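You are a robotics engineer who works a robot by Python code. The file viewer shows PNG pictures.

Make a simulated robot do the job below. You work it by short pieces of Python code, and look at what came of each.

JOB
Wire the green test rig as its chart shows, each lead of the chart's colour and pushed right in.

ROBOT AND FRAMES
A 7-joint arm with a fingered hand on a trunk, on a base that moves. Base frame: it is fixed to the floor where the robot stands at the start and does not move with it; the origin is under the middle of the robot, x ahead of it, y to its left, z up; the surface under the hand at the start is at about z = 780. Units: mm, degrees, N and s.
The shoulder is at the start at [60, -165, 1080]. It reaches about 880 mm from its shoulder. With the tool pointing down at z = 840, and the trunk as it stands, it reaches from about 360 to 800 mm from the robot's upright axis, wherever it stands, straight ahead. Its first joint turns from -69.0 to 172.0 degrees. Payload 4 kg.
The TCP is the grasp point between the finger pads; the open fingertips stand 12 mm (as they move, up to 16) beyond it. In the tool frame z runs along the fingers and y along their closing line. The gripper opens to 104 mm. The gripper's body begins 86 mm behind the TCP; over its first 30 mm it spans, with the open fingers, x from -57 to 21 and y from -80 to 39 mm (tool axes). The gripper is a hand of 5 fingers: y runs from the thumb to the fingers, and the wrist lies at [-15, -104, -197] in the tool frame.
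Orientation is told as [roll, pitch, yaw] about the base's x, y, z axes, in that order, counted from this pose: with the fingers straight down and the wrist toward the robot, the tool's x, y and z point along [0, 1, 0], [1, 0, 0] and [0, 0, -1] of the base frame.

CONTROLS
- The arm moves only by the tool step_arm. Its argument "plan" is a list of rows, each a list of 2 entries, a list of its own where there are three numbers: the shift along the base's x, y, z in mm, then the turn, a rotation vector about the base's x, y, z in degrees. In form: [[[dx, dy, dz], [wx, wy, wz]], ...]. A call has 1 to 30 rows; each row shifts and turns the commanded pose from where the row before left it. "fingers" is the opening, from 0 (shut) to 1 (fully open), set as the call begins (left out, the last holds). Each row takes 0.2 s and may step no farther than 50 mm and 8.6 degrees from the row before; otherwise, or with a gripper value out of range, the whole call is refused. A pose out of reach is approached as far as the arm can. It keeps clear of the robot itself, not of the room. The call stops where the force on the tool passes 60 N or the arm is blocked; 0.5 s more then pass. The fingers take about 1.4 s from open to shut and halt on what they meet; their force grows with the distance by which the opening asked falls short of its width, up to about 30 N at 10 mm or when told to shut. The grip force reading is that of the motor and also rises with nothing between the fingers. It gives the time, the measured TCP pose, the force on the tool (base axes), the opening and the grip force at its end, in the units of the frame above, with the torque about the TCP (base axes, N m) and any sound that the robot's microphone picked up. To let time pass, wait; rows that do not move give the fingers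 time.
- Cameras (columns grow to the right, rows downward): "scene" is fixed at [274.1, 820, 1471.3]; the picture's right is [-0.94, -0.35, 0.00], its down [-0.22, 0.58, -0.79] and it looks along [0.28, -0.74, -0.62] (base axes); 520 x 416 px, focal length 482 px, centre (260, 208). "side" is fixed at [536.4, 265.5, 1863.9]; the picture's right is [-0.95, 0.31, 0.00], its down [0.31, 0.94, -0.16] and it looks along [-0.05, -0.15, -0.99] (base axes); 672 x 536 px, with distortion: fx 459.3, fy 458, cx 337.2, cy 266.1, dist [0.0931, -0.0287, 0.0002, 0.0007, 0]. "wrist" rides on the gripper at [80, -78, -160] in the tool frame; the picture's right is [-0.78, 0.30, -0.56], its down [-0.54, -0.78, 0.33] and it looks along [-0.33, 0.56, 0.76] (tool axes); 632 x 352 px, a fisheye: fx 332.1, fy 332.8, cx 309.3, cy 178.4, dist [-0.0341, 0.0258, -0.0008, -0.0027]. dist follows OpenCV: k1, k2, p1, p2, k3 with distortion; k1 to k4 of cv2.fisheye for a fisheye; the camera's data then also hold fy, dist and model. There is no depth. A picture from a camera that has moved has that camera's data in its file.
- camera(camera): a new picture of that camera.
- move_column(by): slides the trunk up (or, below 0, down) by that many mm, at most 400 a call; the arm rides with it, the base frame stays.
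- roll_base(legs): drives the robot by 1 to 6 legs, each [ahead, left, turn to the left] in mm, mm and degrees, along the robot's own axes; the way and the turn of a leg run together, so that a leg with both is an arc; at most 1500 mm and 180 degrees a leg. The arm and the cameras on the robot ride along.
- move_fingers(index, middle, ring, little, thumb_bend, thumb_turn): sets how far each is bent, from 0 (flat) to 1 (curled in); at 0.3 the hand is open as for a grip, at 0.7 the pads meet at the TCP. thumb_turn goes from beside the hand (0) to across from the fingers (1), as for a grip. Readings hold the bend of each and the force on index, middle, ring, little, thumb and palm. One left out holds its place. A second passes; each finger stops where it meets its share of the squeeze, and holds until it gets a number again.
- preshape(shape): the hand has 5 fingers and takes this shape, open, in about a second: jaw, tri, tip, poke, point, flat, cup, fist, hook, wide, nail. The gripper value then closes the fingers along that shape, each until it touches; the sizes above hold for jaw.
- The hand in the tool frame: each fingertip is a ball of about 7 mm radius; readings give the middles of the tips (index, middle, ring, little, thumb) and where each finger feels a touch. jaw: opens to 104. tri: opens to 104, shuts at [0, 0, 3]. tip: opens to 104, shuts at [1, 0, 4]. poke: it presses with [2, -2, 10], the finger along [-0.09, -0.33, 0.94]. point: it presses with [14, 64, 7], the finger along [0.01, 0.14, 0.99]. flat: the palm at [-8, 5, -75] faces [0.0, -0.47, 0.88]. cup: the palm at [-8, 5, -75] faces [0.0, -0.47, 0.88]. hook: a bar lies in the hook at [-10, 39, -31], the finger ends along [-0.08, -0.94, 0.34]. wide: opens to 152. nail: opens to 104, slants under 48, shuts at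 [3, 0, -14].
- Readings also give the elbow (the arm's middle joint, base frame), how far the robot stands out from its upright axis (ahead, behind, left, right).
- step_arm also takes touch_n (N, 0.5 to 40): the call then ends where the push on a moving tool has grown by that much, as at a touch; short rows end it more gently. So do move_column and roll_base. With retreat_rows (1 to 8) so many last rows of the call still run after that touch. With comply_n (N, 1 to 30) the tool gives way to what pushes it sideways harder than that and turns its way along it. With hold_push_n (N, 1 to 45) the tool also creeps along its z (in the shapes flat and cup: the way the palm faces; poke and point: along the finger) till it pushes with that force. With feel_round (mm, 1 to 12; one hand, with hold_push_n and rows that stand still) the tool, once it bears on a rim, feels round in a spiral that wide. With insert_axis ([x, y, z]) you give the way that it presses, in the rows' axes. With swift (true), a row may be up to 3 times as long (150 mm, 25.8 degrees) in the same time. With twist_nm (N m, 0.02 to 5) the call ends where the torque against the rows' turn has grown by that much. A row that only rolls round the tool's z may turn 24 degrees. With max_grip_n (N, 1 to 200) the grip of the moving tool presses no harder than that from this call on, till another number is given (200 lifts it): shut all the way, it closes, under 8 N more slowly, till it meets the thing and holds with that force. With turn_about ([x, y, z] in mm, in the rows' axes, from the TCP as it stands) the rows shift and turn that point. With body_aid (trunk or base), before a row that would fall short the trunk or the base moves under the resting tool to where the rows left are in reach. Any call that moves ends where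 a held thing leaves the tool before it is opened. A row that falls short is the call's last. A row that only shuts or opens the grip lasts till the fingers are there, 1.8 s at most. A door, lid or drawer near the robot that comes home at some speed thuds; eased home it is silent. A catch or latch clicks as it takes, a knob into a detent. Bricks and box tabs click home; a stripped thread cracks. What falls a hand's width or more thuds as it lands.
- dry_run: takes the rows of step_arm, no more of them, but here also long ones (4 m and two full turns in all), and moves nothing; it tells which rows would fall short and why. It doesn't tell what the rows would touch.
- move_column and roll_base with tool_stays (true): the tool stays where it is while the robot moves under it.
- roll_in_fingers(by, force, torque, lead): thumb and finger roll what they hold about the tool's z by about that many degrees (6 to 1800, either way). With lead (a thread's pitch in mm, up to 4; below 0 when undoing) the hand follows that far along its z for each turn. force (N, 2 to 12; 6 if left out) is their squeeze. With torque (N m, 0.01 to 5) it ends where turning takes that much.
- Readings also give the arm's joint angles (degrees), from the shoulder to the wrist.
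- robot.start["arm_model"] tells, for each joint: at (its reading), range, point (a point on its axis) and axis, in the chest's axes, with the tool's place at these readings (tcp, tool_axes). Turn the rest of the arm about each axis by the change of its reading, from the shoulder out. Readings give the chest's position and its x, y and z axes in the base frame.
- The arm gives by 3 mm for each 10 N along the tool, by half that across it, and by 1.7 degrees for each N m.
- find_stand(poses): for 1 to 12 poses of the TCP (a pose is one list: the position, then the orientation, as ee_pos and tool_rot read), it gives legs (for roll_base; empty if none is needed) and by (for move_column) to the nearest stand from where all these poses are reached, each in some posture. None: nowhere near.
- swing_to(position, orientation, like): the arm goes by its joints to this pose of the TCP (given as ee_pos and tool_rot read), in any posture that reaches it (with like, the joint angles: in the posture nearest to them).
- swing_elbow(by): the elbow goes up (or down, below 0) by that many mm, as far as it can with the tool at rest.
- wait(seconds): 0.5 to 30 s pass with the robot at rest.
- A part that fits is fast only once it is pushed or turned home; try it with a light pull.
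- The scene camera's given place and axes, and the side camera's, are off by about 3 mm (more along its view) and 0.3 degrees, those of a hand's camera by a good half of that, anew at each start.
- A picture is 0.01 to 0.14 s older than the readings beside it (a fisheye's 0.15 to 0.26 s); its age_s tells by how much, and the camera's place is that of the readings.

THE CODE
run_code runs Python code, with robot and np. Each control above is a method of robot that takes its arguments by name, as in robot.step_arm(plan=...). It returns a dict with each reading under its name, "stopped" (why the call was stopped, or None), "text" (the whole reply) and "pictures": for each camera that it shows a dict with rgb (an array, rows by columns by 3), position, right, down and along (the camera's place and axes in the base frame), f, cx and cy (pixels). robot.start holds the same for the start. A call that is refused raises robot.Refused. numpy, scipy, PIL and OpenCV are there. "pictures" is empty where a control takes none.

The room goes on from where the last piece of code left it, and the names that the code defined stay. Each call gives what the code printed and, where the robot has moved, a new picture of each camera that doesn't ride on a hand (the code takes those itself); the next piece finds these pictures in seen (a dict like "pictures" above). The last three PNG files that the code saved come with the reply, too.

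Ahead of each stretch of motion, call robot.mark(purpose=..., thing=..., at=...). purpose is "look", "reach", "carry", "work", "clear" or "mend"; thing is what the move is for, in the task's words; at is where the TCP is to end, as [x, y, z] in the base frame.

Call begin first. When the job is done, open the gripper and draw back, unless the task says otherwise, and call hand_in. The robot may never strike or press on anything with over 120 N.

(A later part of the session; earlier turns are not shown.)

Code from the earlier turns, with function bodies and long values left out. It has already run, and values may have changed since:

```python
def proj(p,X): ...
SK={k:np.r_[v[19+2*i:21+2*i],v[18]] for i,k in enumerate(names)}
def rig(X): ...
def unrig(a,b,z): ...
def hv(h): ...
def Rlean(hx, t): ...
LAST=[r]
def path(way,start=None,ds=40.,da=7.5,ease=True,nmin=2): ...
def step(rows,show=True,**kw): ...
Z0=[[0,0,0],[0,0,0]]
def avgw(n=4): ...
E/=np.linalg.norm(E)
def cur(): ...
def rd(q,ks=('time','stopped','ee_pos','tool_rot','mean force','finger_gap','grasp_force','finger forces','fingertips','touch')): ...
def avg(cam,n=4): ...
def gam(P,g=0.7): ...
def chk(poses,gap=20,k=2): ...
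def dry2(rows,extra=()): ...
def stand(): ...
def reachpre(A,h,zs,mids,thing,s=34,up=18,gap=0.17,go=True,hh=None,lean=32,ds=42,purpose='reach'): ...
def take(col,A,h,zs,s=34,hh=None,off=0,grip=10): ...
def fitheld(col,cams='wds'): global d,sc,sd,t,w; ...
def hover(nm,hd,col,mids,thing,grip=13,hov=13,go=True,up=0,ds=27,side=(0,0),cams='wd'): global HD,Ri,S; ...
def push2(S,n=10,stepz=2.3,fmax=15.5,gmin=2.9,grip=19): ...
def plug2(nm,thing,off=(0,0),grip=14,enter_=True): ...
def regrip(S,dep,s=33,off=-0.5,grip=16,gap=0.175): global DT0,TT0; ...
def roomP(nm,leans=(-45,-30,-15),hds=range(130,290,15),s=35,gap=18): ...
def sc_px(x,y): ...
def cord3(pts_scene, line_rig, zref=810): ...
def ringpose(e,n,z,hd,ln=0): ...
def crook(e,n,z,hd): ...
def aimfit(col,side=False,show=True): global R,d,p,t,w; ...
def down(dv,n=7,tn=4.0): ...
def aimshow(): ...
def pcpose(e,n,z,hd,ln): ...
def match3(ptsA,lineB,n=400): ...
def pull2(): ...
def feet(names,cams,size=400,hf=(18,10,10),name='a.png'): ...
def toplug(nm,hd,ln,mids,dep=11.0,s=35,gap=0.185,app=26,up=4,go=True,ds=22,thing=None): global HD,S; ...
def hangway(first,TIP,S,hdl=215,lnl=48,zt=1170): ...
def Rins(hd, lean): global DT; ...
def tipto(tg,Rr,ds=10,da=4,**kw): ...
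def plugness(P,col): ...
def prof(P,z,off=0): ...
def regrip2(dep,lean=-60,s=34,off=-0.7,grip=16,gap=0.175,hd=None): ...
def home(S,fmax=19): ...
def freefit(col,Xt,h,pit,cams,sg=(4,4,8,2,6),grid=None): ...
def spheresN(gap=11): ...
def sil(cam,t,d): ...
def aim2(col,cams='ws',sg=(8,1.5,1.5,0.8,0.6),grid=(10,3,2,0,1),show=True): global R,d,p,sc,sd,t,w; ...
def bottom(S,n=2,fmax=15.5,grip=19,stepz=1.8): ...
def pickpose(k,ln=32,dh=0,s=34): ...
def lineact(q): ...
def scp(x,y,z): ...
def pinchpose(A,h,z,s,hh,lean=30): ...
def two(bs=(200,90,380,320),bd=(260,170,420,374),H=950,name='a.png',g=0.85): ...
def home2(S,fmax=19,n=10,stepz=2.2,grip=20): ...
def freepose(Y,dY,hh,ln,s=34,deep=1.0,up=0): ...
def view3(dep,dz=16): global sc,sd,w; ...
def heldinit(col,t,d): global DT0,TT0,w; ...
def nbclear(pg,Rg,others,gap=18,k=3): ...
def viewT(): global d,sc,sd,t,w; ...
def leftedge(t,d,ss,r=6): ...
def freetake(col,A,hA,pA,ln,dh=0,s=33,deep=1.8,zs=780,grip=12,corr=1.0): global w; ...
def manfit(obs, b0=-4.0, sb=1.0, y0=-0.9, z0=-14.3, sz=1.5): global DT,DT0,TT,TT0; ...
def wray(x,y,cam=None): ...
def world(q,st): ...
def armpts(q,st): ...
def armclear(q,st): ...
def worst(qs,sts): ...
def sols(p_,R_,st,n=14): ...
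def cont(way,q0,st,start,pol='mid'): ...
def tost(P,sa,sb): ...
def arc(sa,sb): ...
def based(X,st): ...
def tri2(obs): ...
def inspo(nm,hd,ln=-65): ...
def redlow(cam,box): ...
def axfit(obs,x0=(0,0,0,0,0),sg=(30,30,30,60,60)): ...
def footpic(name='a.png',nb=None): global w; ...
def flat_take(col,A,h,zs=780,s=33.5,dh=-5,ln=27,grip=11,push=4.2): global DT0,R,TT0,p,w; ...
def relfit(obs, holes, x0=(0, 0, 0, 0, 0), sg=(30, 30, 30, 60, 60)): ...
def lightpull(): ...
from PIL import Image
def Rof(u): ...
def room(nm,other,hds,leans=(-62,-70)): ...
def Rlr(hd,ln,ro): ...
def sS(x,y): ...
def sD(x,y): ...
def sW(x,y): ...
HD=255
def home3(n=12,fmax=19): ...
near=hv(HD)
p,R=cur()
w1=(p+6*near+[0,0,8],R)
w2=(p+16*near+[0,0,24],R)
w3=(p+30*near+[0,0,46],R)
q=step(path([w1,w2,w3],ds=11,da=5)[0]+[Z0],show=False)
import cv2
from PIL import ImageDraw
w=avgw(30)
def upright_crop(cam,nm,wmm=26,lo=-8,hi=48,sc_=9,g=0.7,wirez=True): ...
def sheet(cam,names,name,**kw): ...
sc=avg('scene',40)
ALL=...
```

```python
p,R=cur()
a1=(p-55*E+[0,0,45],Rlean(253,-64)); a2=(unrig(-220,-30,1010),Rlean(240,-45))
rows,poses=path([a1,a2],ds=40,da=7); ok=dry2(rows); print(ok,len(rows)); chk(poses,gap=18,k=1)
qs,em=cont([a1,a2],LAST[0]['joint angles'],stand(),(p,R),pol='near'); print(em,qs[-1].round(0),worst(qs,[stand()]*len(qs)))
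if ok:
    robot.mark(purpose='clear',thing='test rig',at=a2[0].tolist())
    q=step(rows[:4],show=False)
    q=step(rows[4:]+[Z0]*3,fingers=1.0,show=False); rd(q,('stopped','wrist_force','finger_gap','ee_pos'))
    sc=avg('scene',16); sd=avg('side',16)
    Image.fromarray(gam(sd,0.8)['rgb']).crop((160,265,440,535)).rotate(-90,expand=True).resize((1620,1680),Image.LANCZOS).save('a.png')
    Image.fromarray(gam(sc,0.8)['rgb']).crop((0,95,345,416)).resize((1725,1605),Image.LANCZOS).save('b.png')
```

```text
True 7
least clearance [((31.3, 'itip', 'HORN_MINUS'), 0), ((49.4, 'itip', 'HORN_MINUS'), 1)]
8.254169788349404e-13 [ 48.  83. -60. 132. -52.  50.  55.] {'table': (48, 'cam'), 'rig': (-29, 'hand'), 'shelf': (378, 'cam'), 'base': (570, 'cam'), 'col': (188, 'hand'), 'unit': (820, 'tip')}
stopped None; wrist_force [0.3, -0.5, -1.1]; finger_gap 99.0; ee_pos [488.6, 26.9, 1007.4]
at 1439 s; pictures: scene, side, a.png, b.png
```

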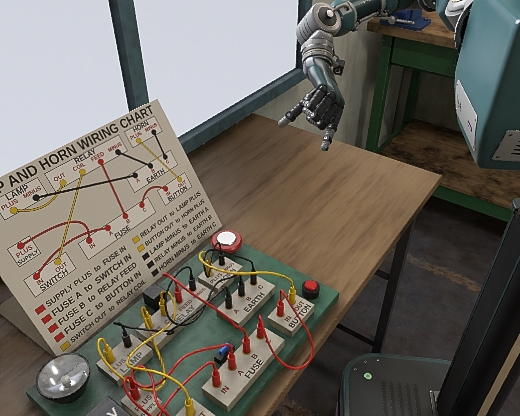

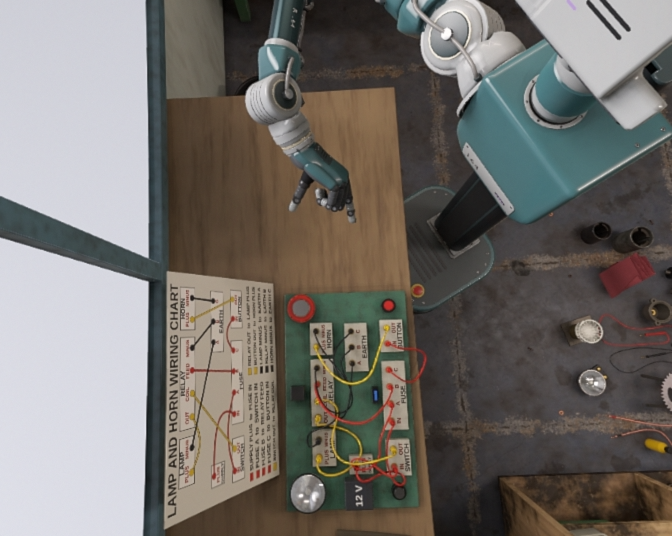

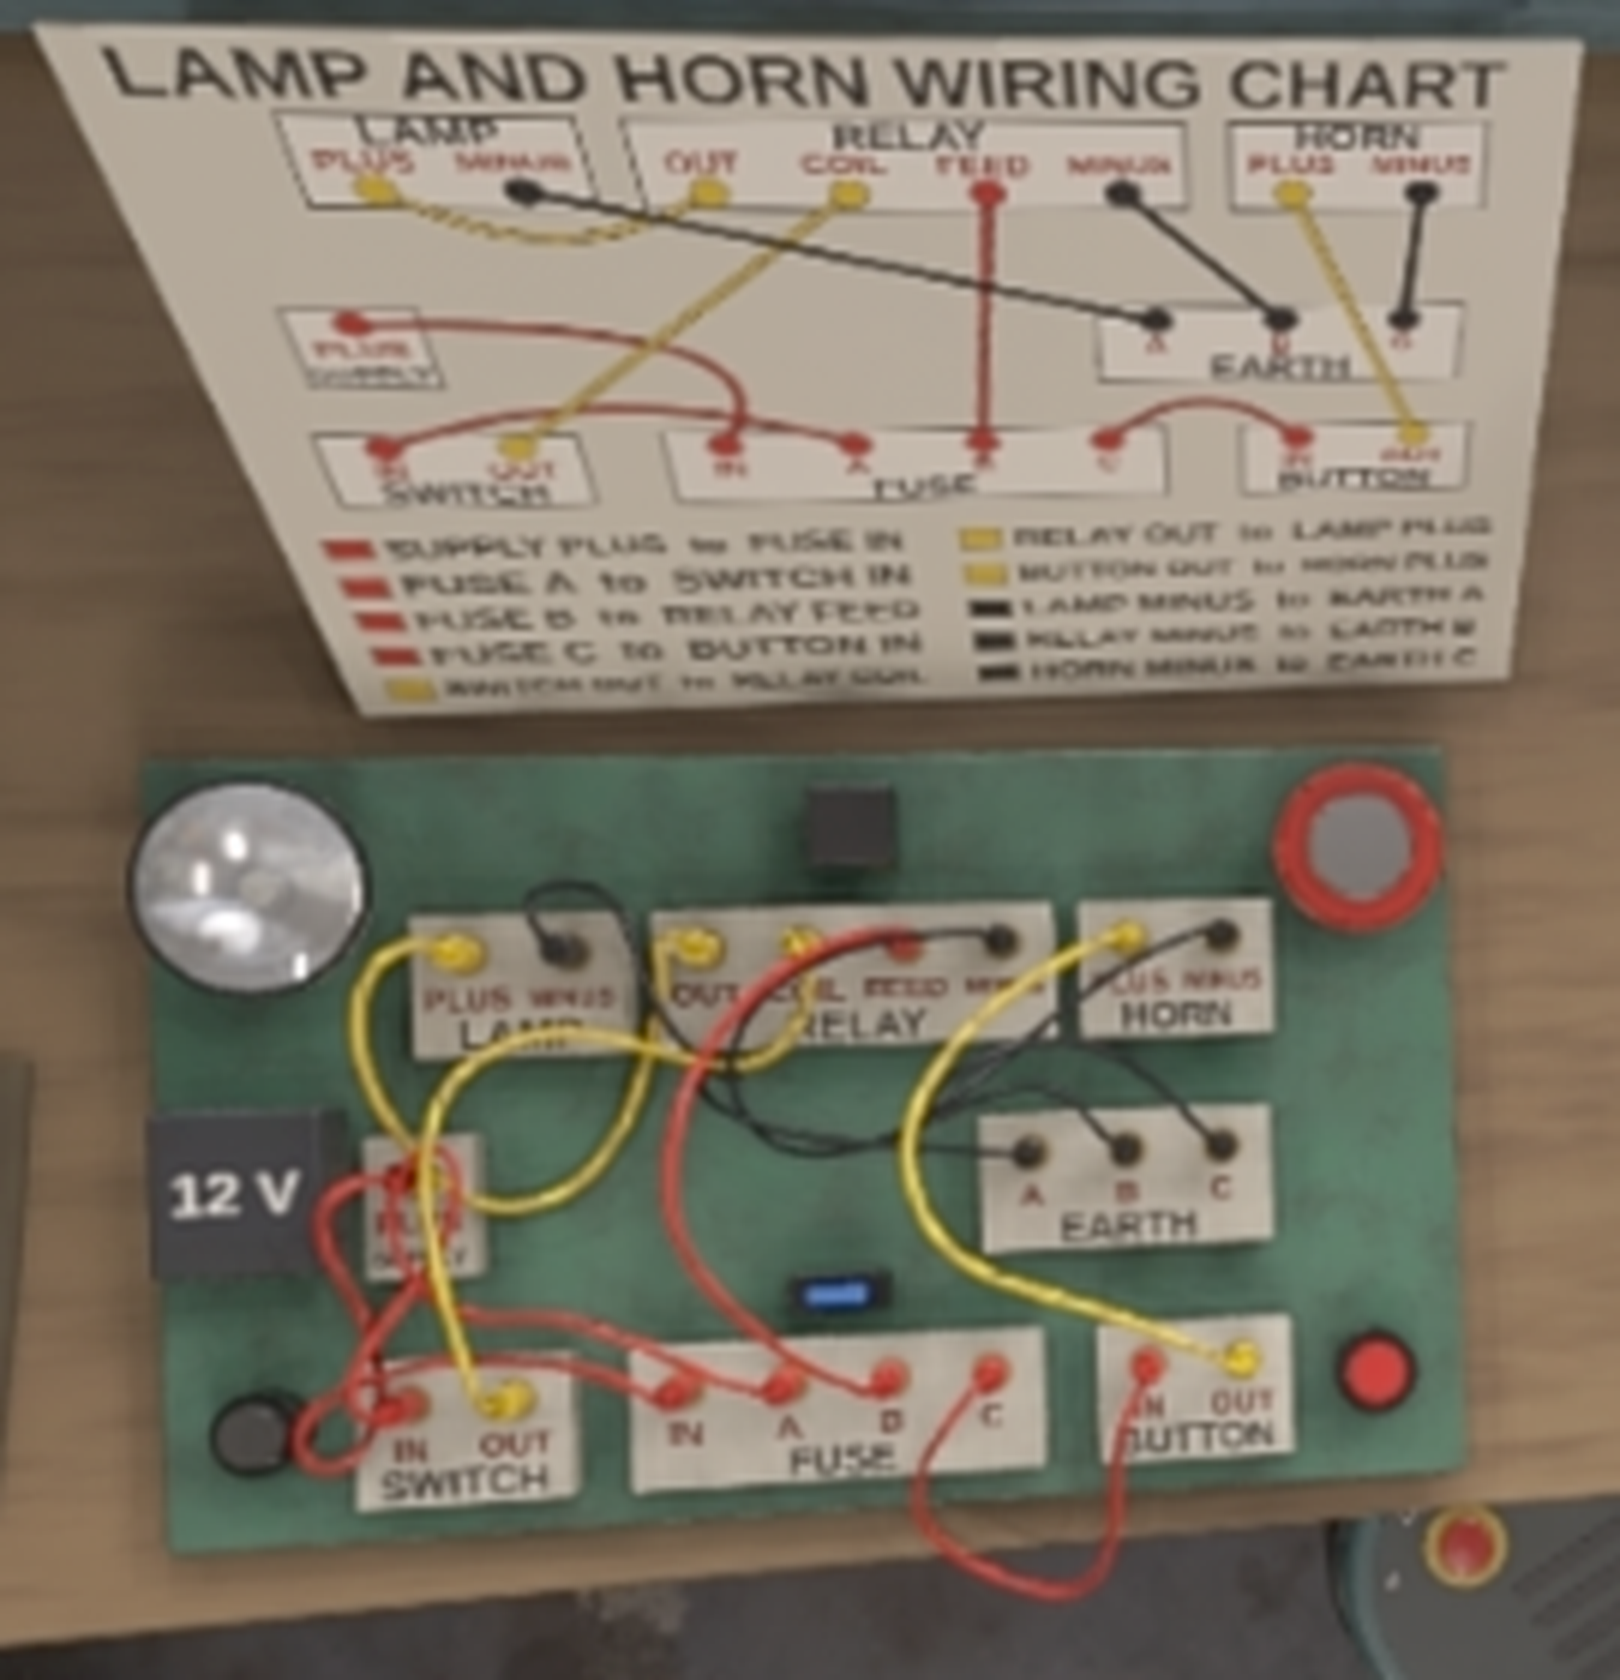

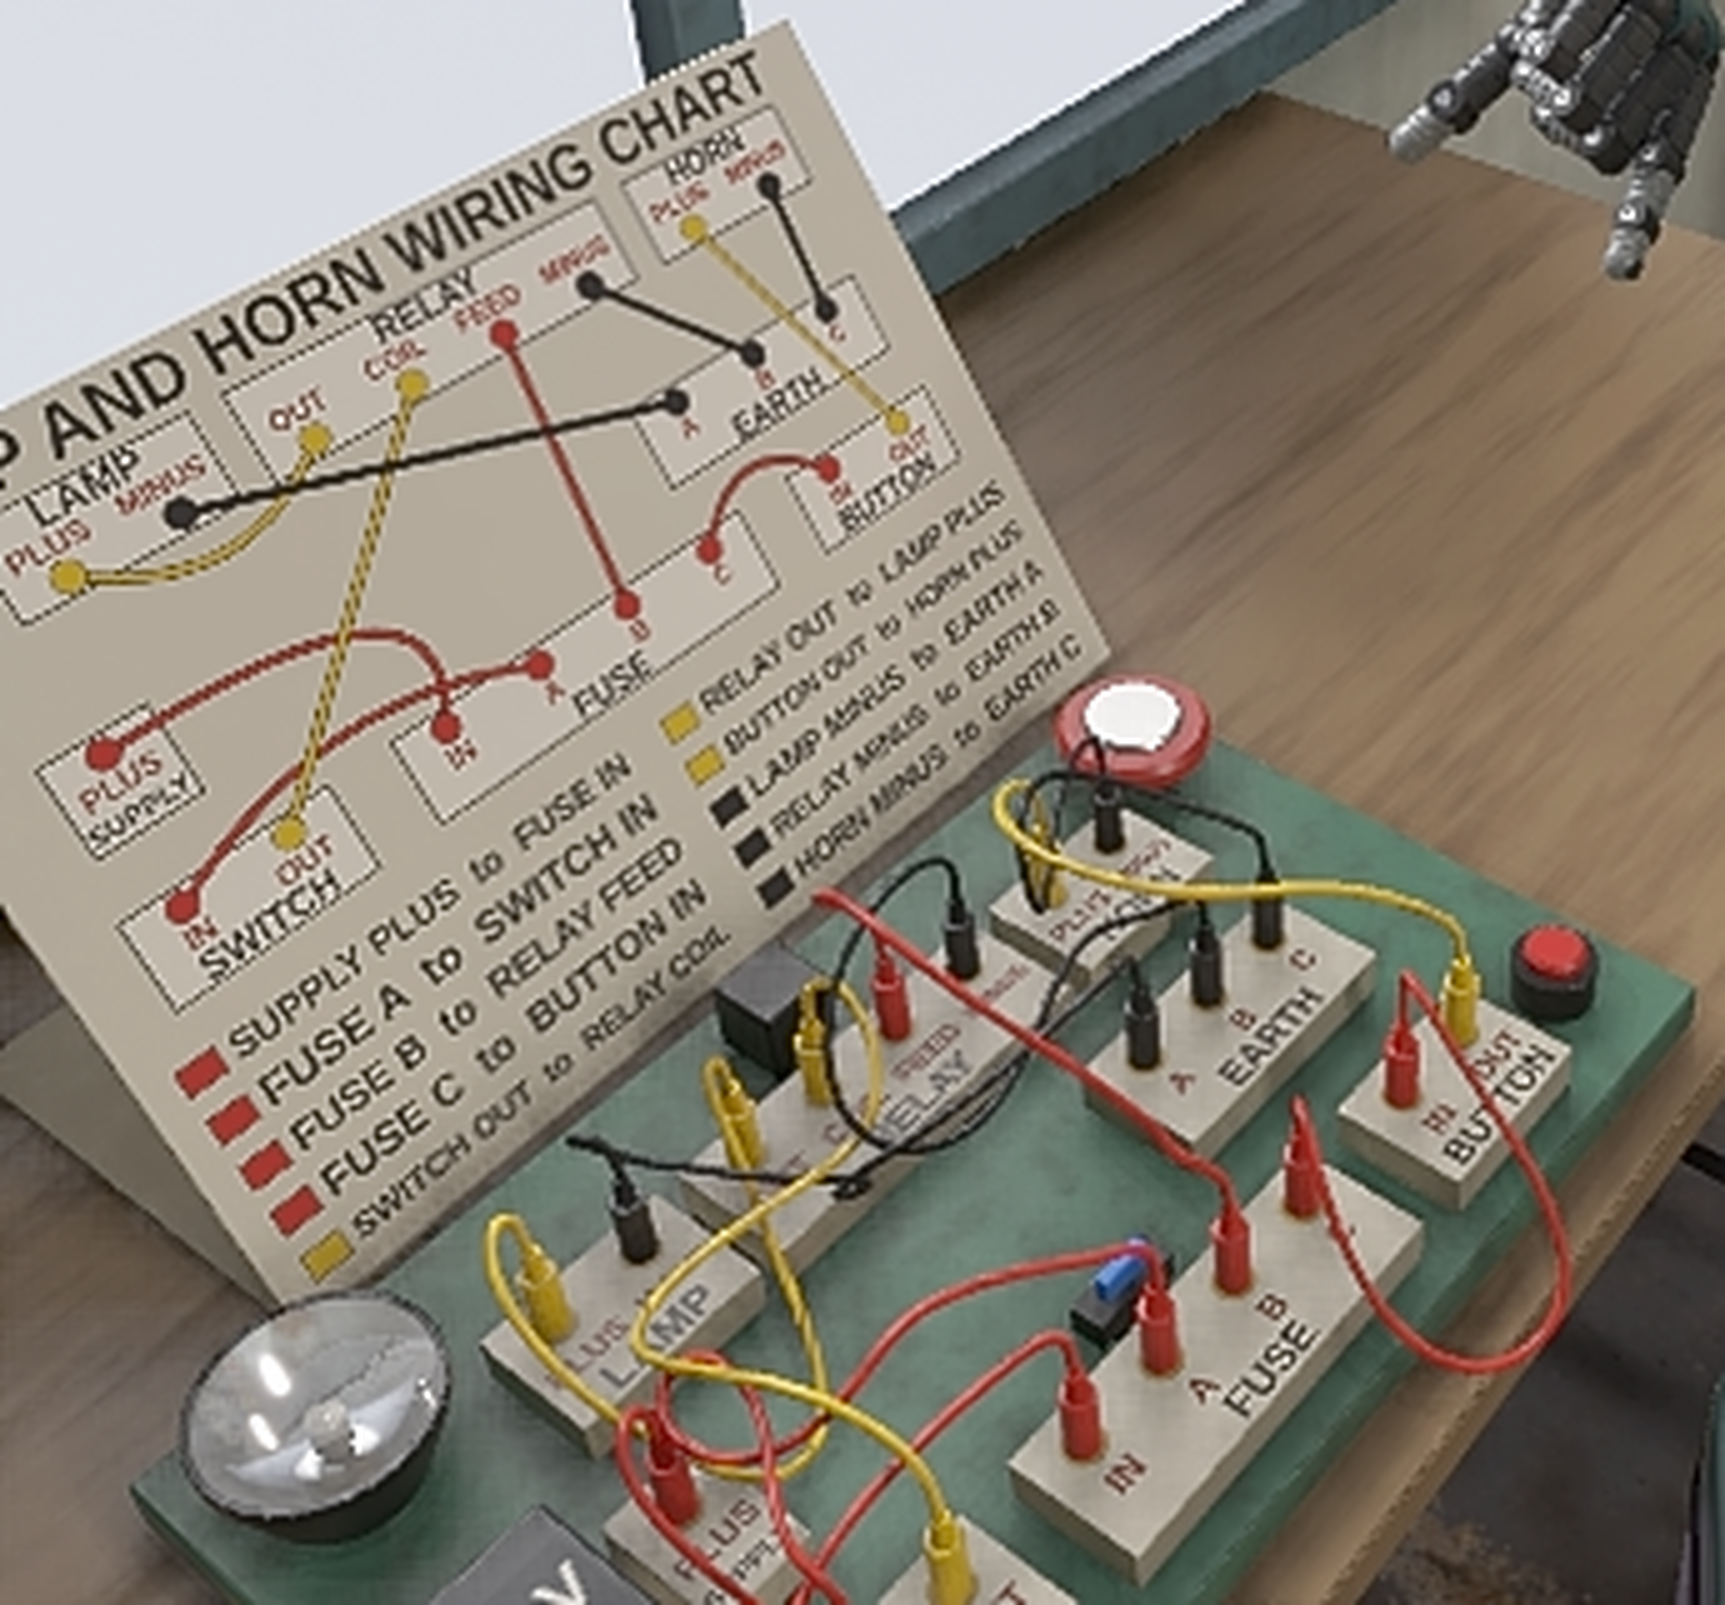

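```python
s0=robot.start['pictures']; 
I=Image.new('RGB',(2016,804))
I.paste(Image.fromarray(s0['side']['rgb']).resize((1008,804),Image.LANCZOS),(0,0)); I.paste(Image.fromarray(sd['rgb']).resize((1008,804),Image.LANCZOS),(1008,0)); I.save('a.png')
I=Image.new('RGB',(2080,832))
I.paste(Image.fromarray(s0['scene']['rgb']).resize((1040,832),Image.LANCZOS),(0,0)); I.paste(Image.fromarray(sc['rgb']).resize((1040,832),Image.LANCZOS),(1040,0)); I.save('b.png')
w=avgw(6); Image.fromarray(gam(w,0.8)['rgb']).resize((1580,880),Image.LANCZOS).save('c.png')
```

```text
at 1439 s; pictures: scene, side, c.png
```

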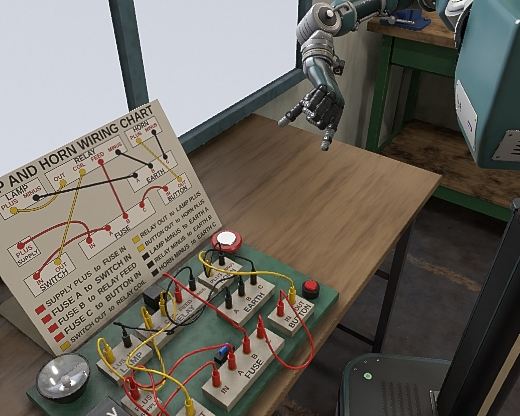

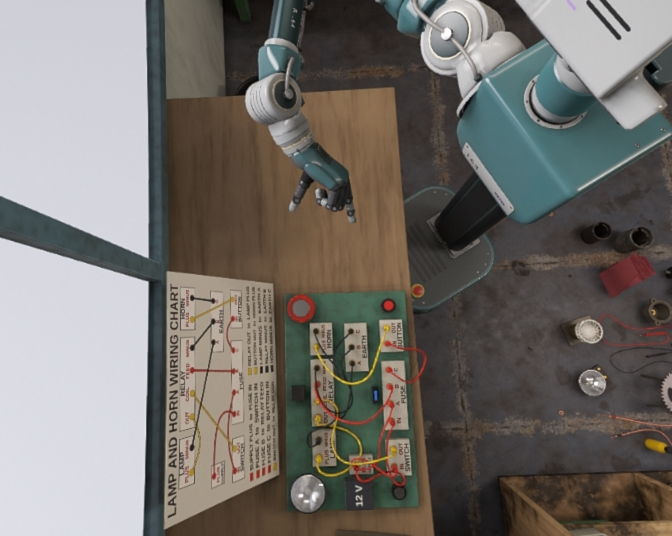

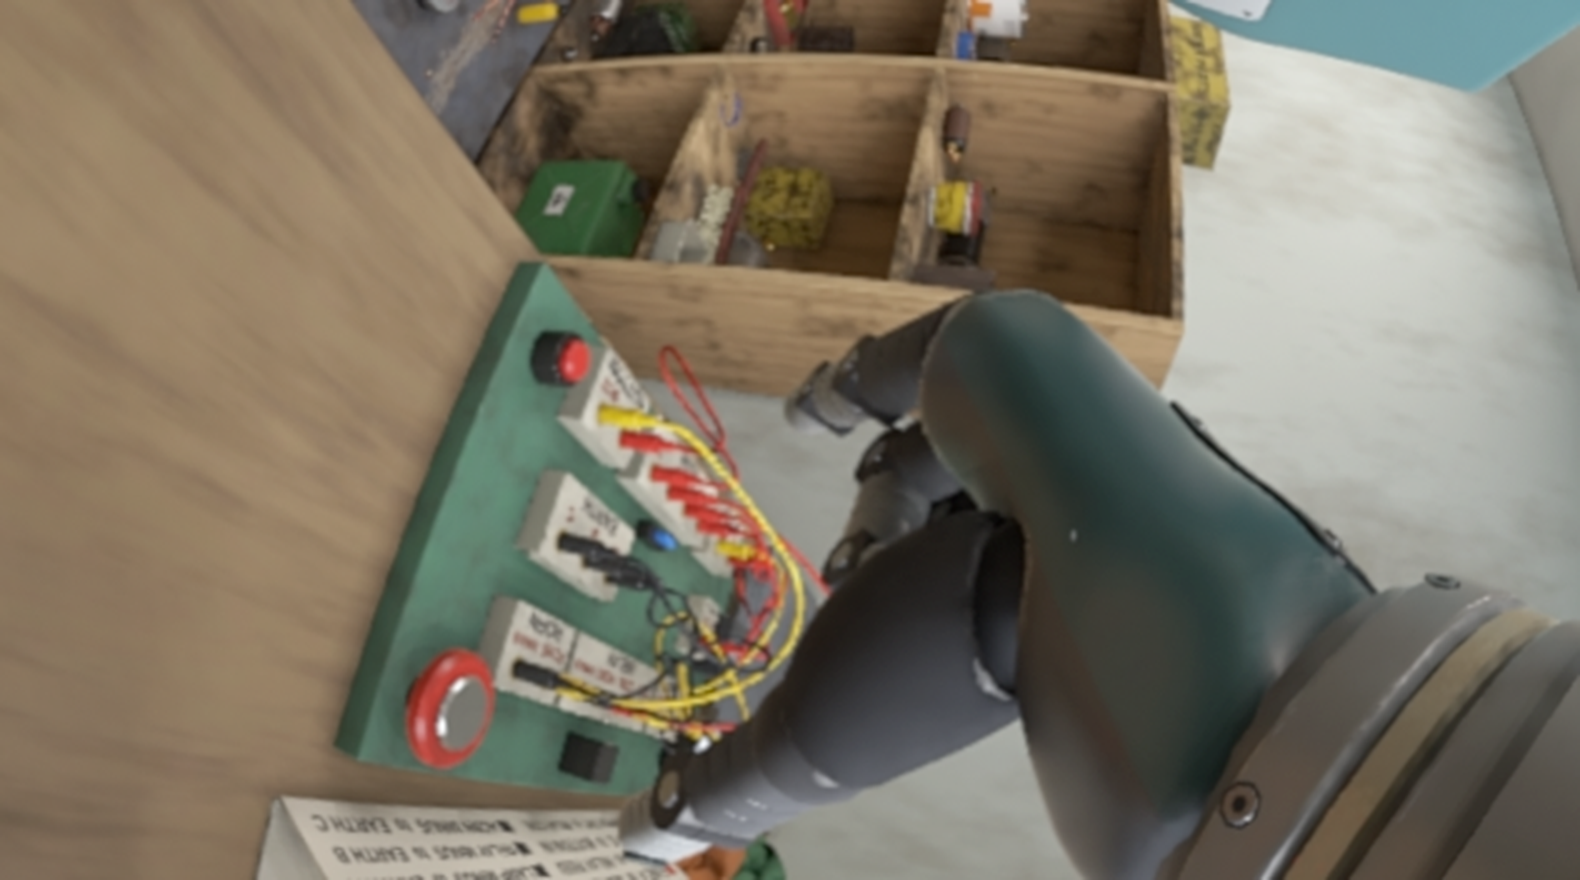

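```python
I=Image.new('RGB',(1800,718))
I.paste(Image.fromarray(s0['side']['rgb']).resize((900,718),Image.LANCZOS),(0,0)); I.paste(Image.fromarray(sd['rgb']).resize((900,718),Image.LANCZOS),(900,0)); I.save('cmp1.png')
I=Image.new('RGB',(1800,720))
I.paste(Image.fromarray(s0['scene']['rgb']).resize((900,720),Image.LANCZOS),(0,0)); I.paste(Image.fromarray(sc['rgb']).resize((900,720),Image.LANCZOS),(900,0)); I.save('cmp2.png')
```

```text
at 1439 s; pictures: cmp1.png, cmp2.png
```

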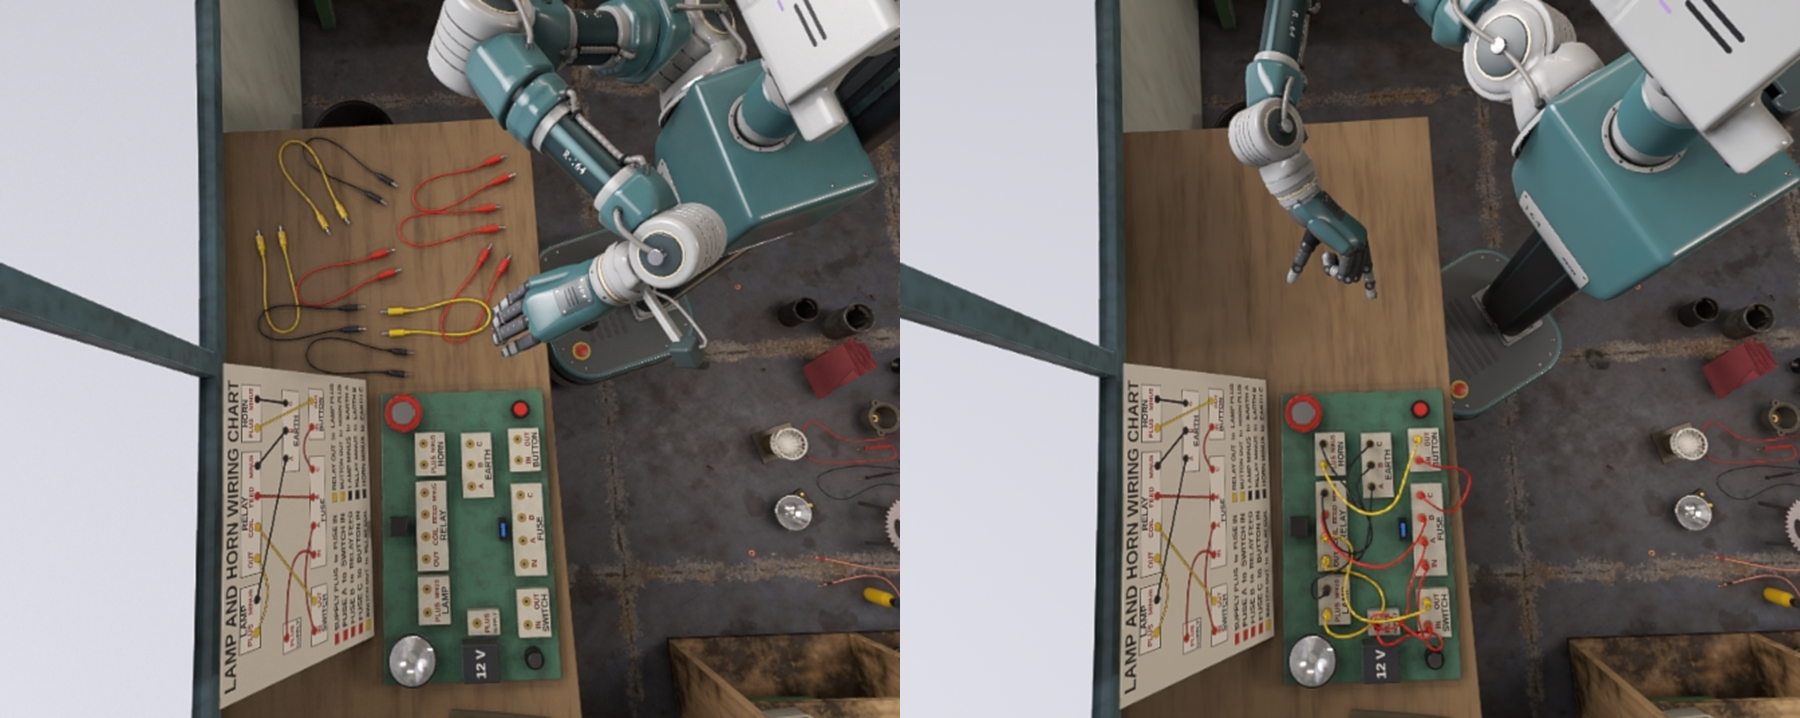

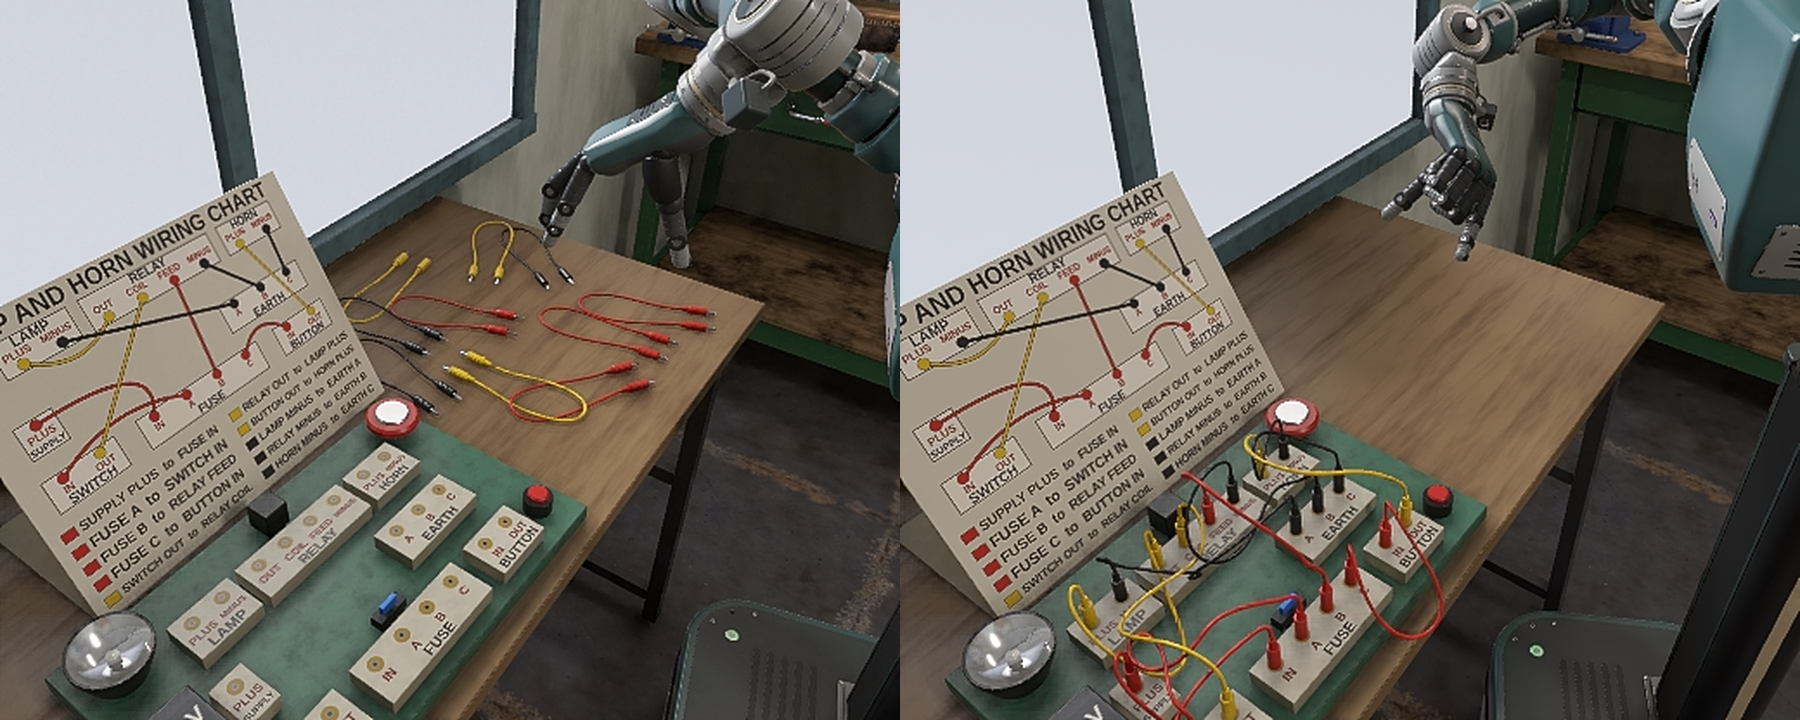

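Request:
hand_in()

```text
Handed in.
```

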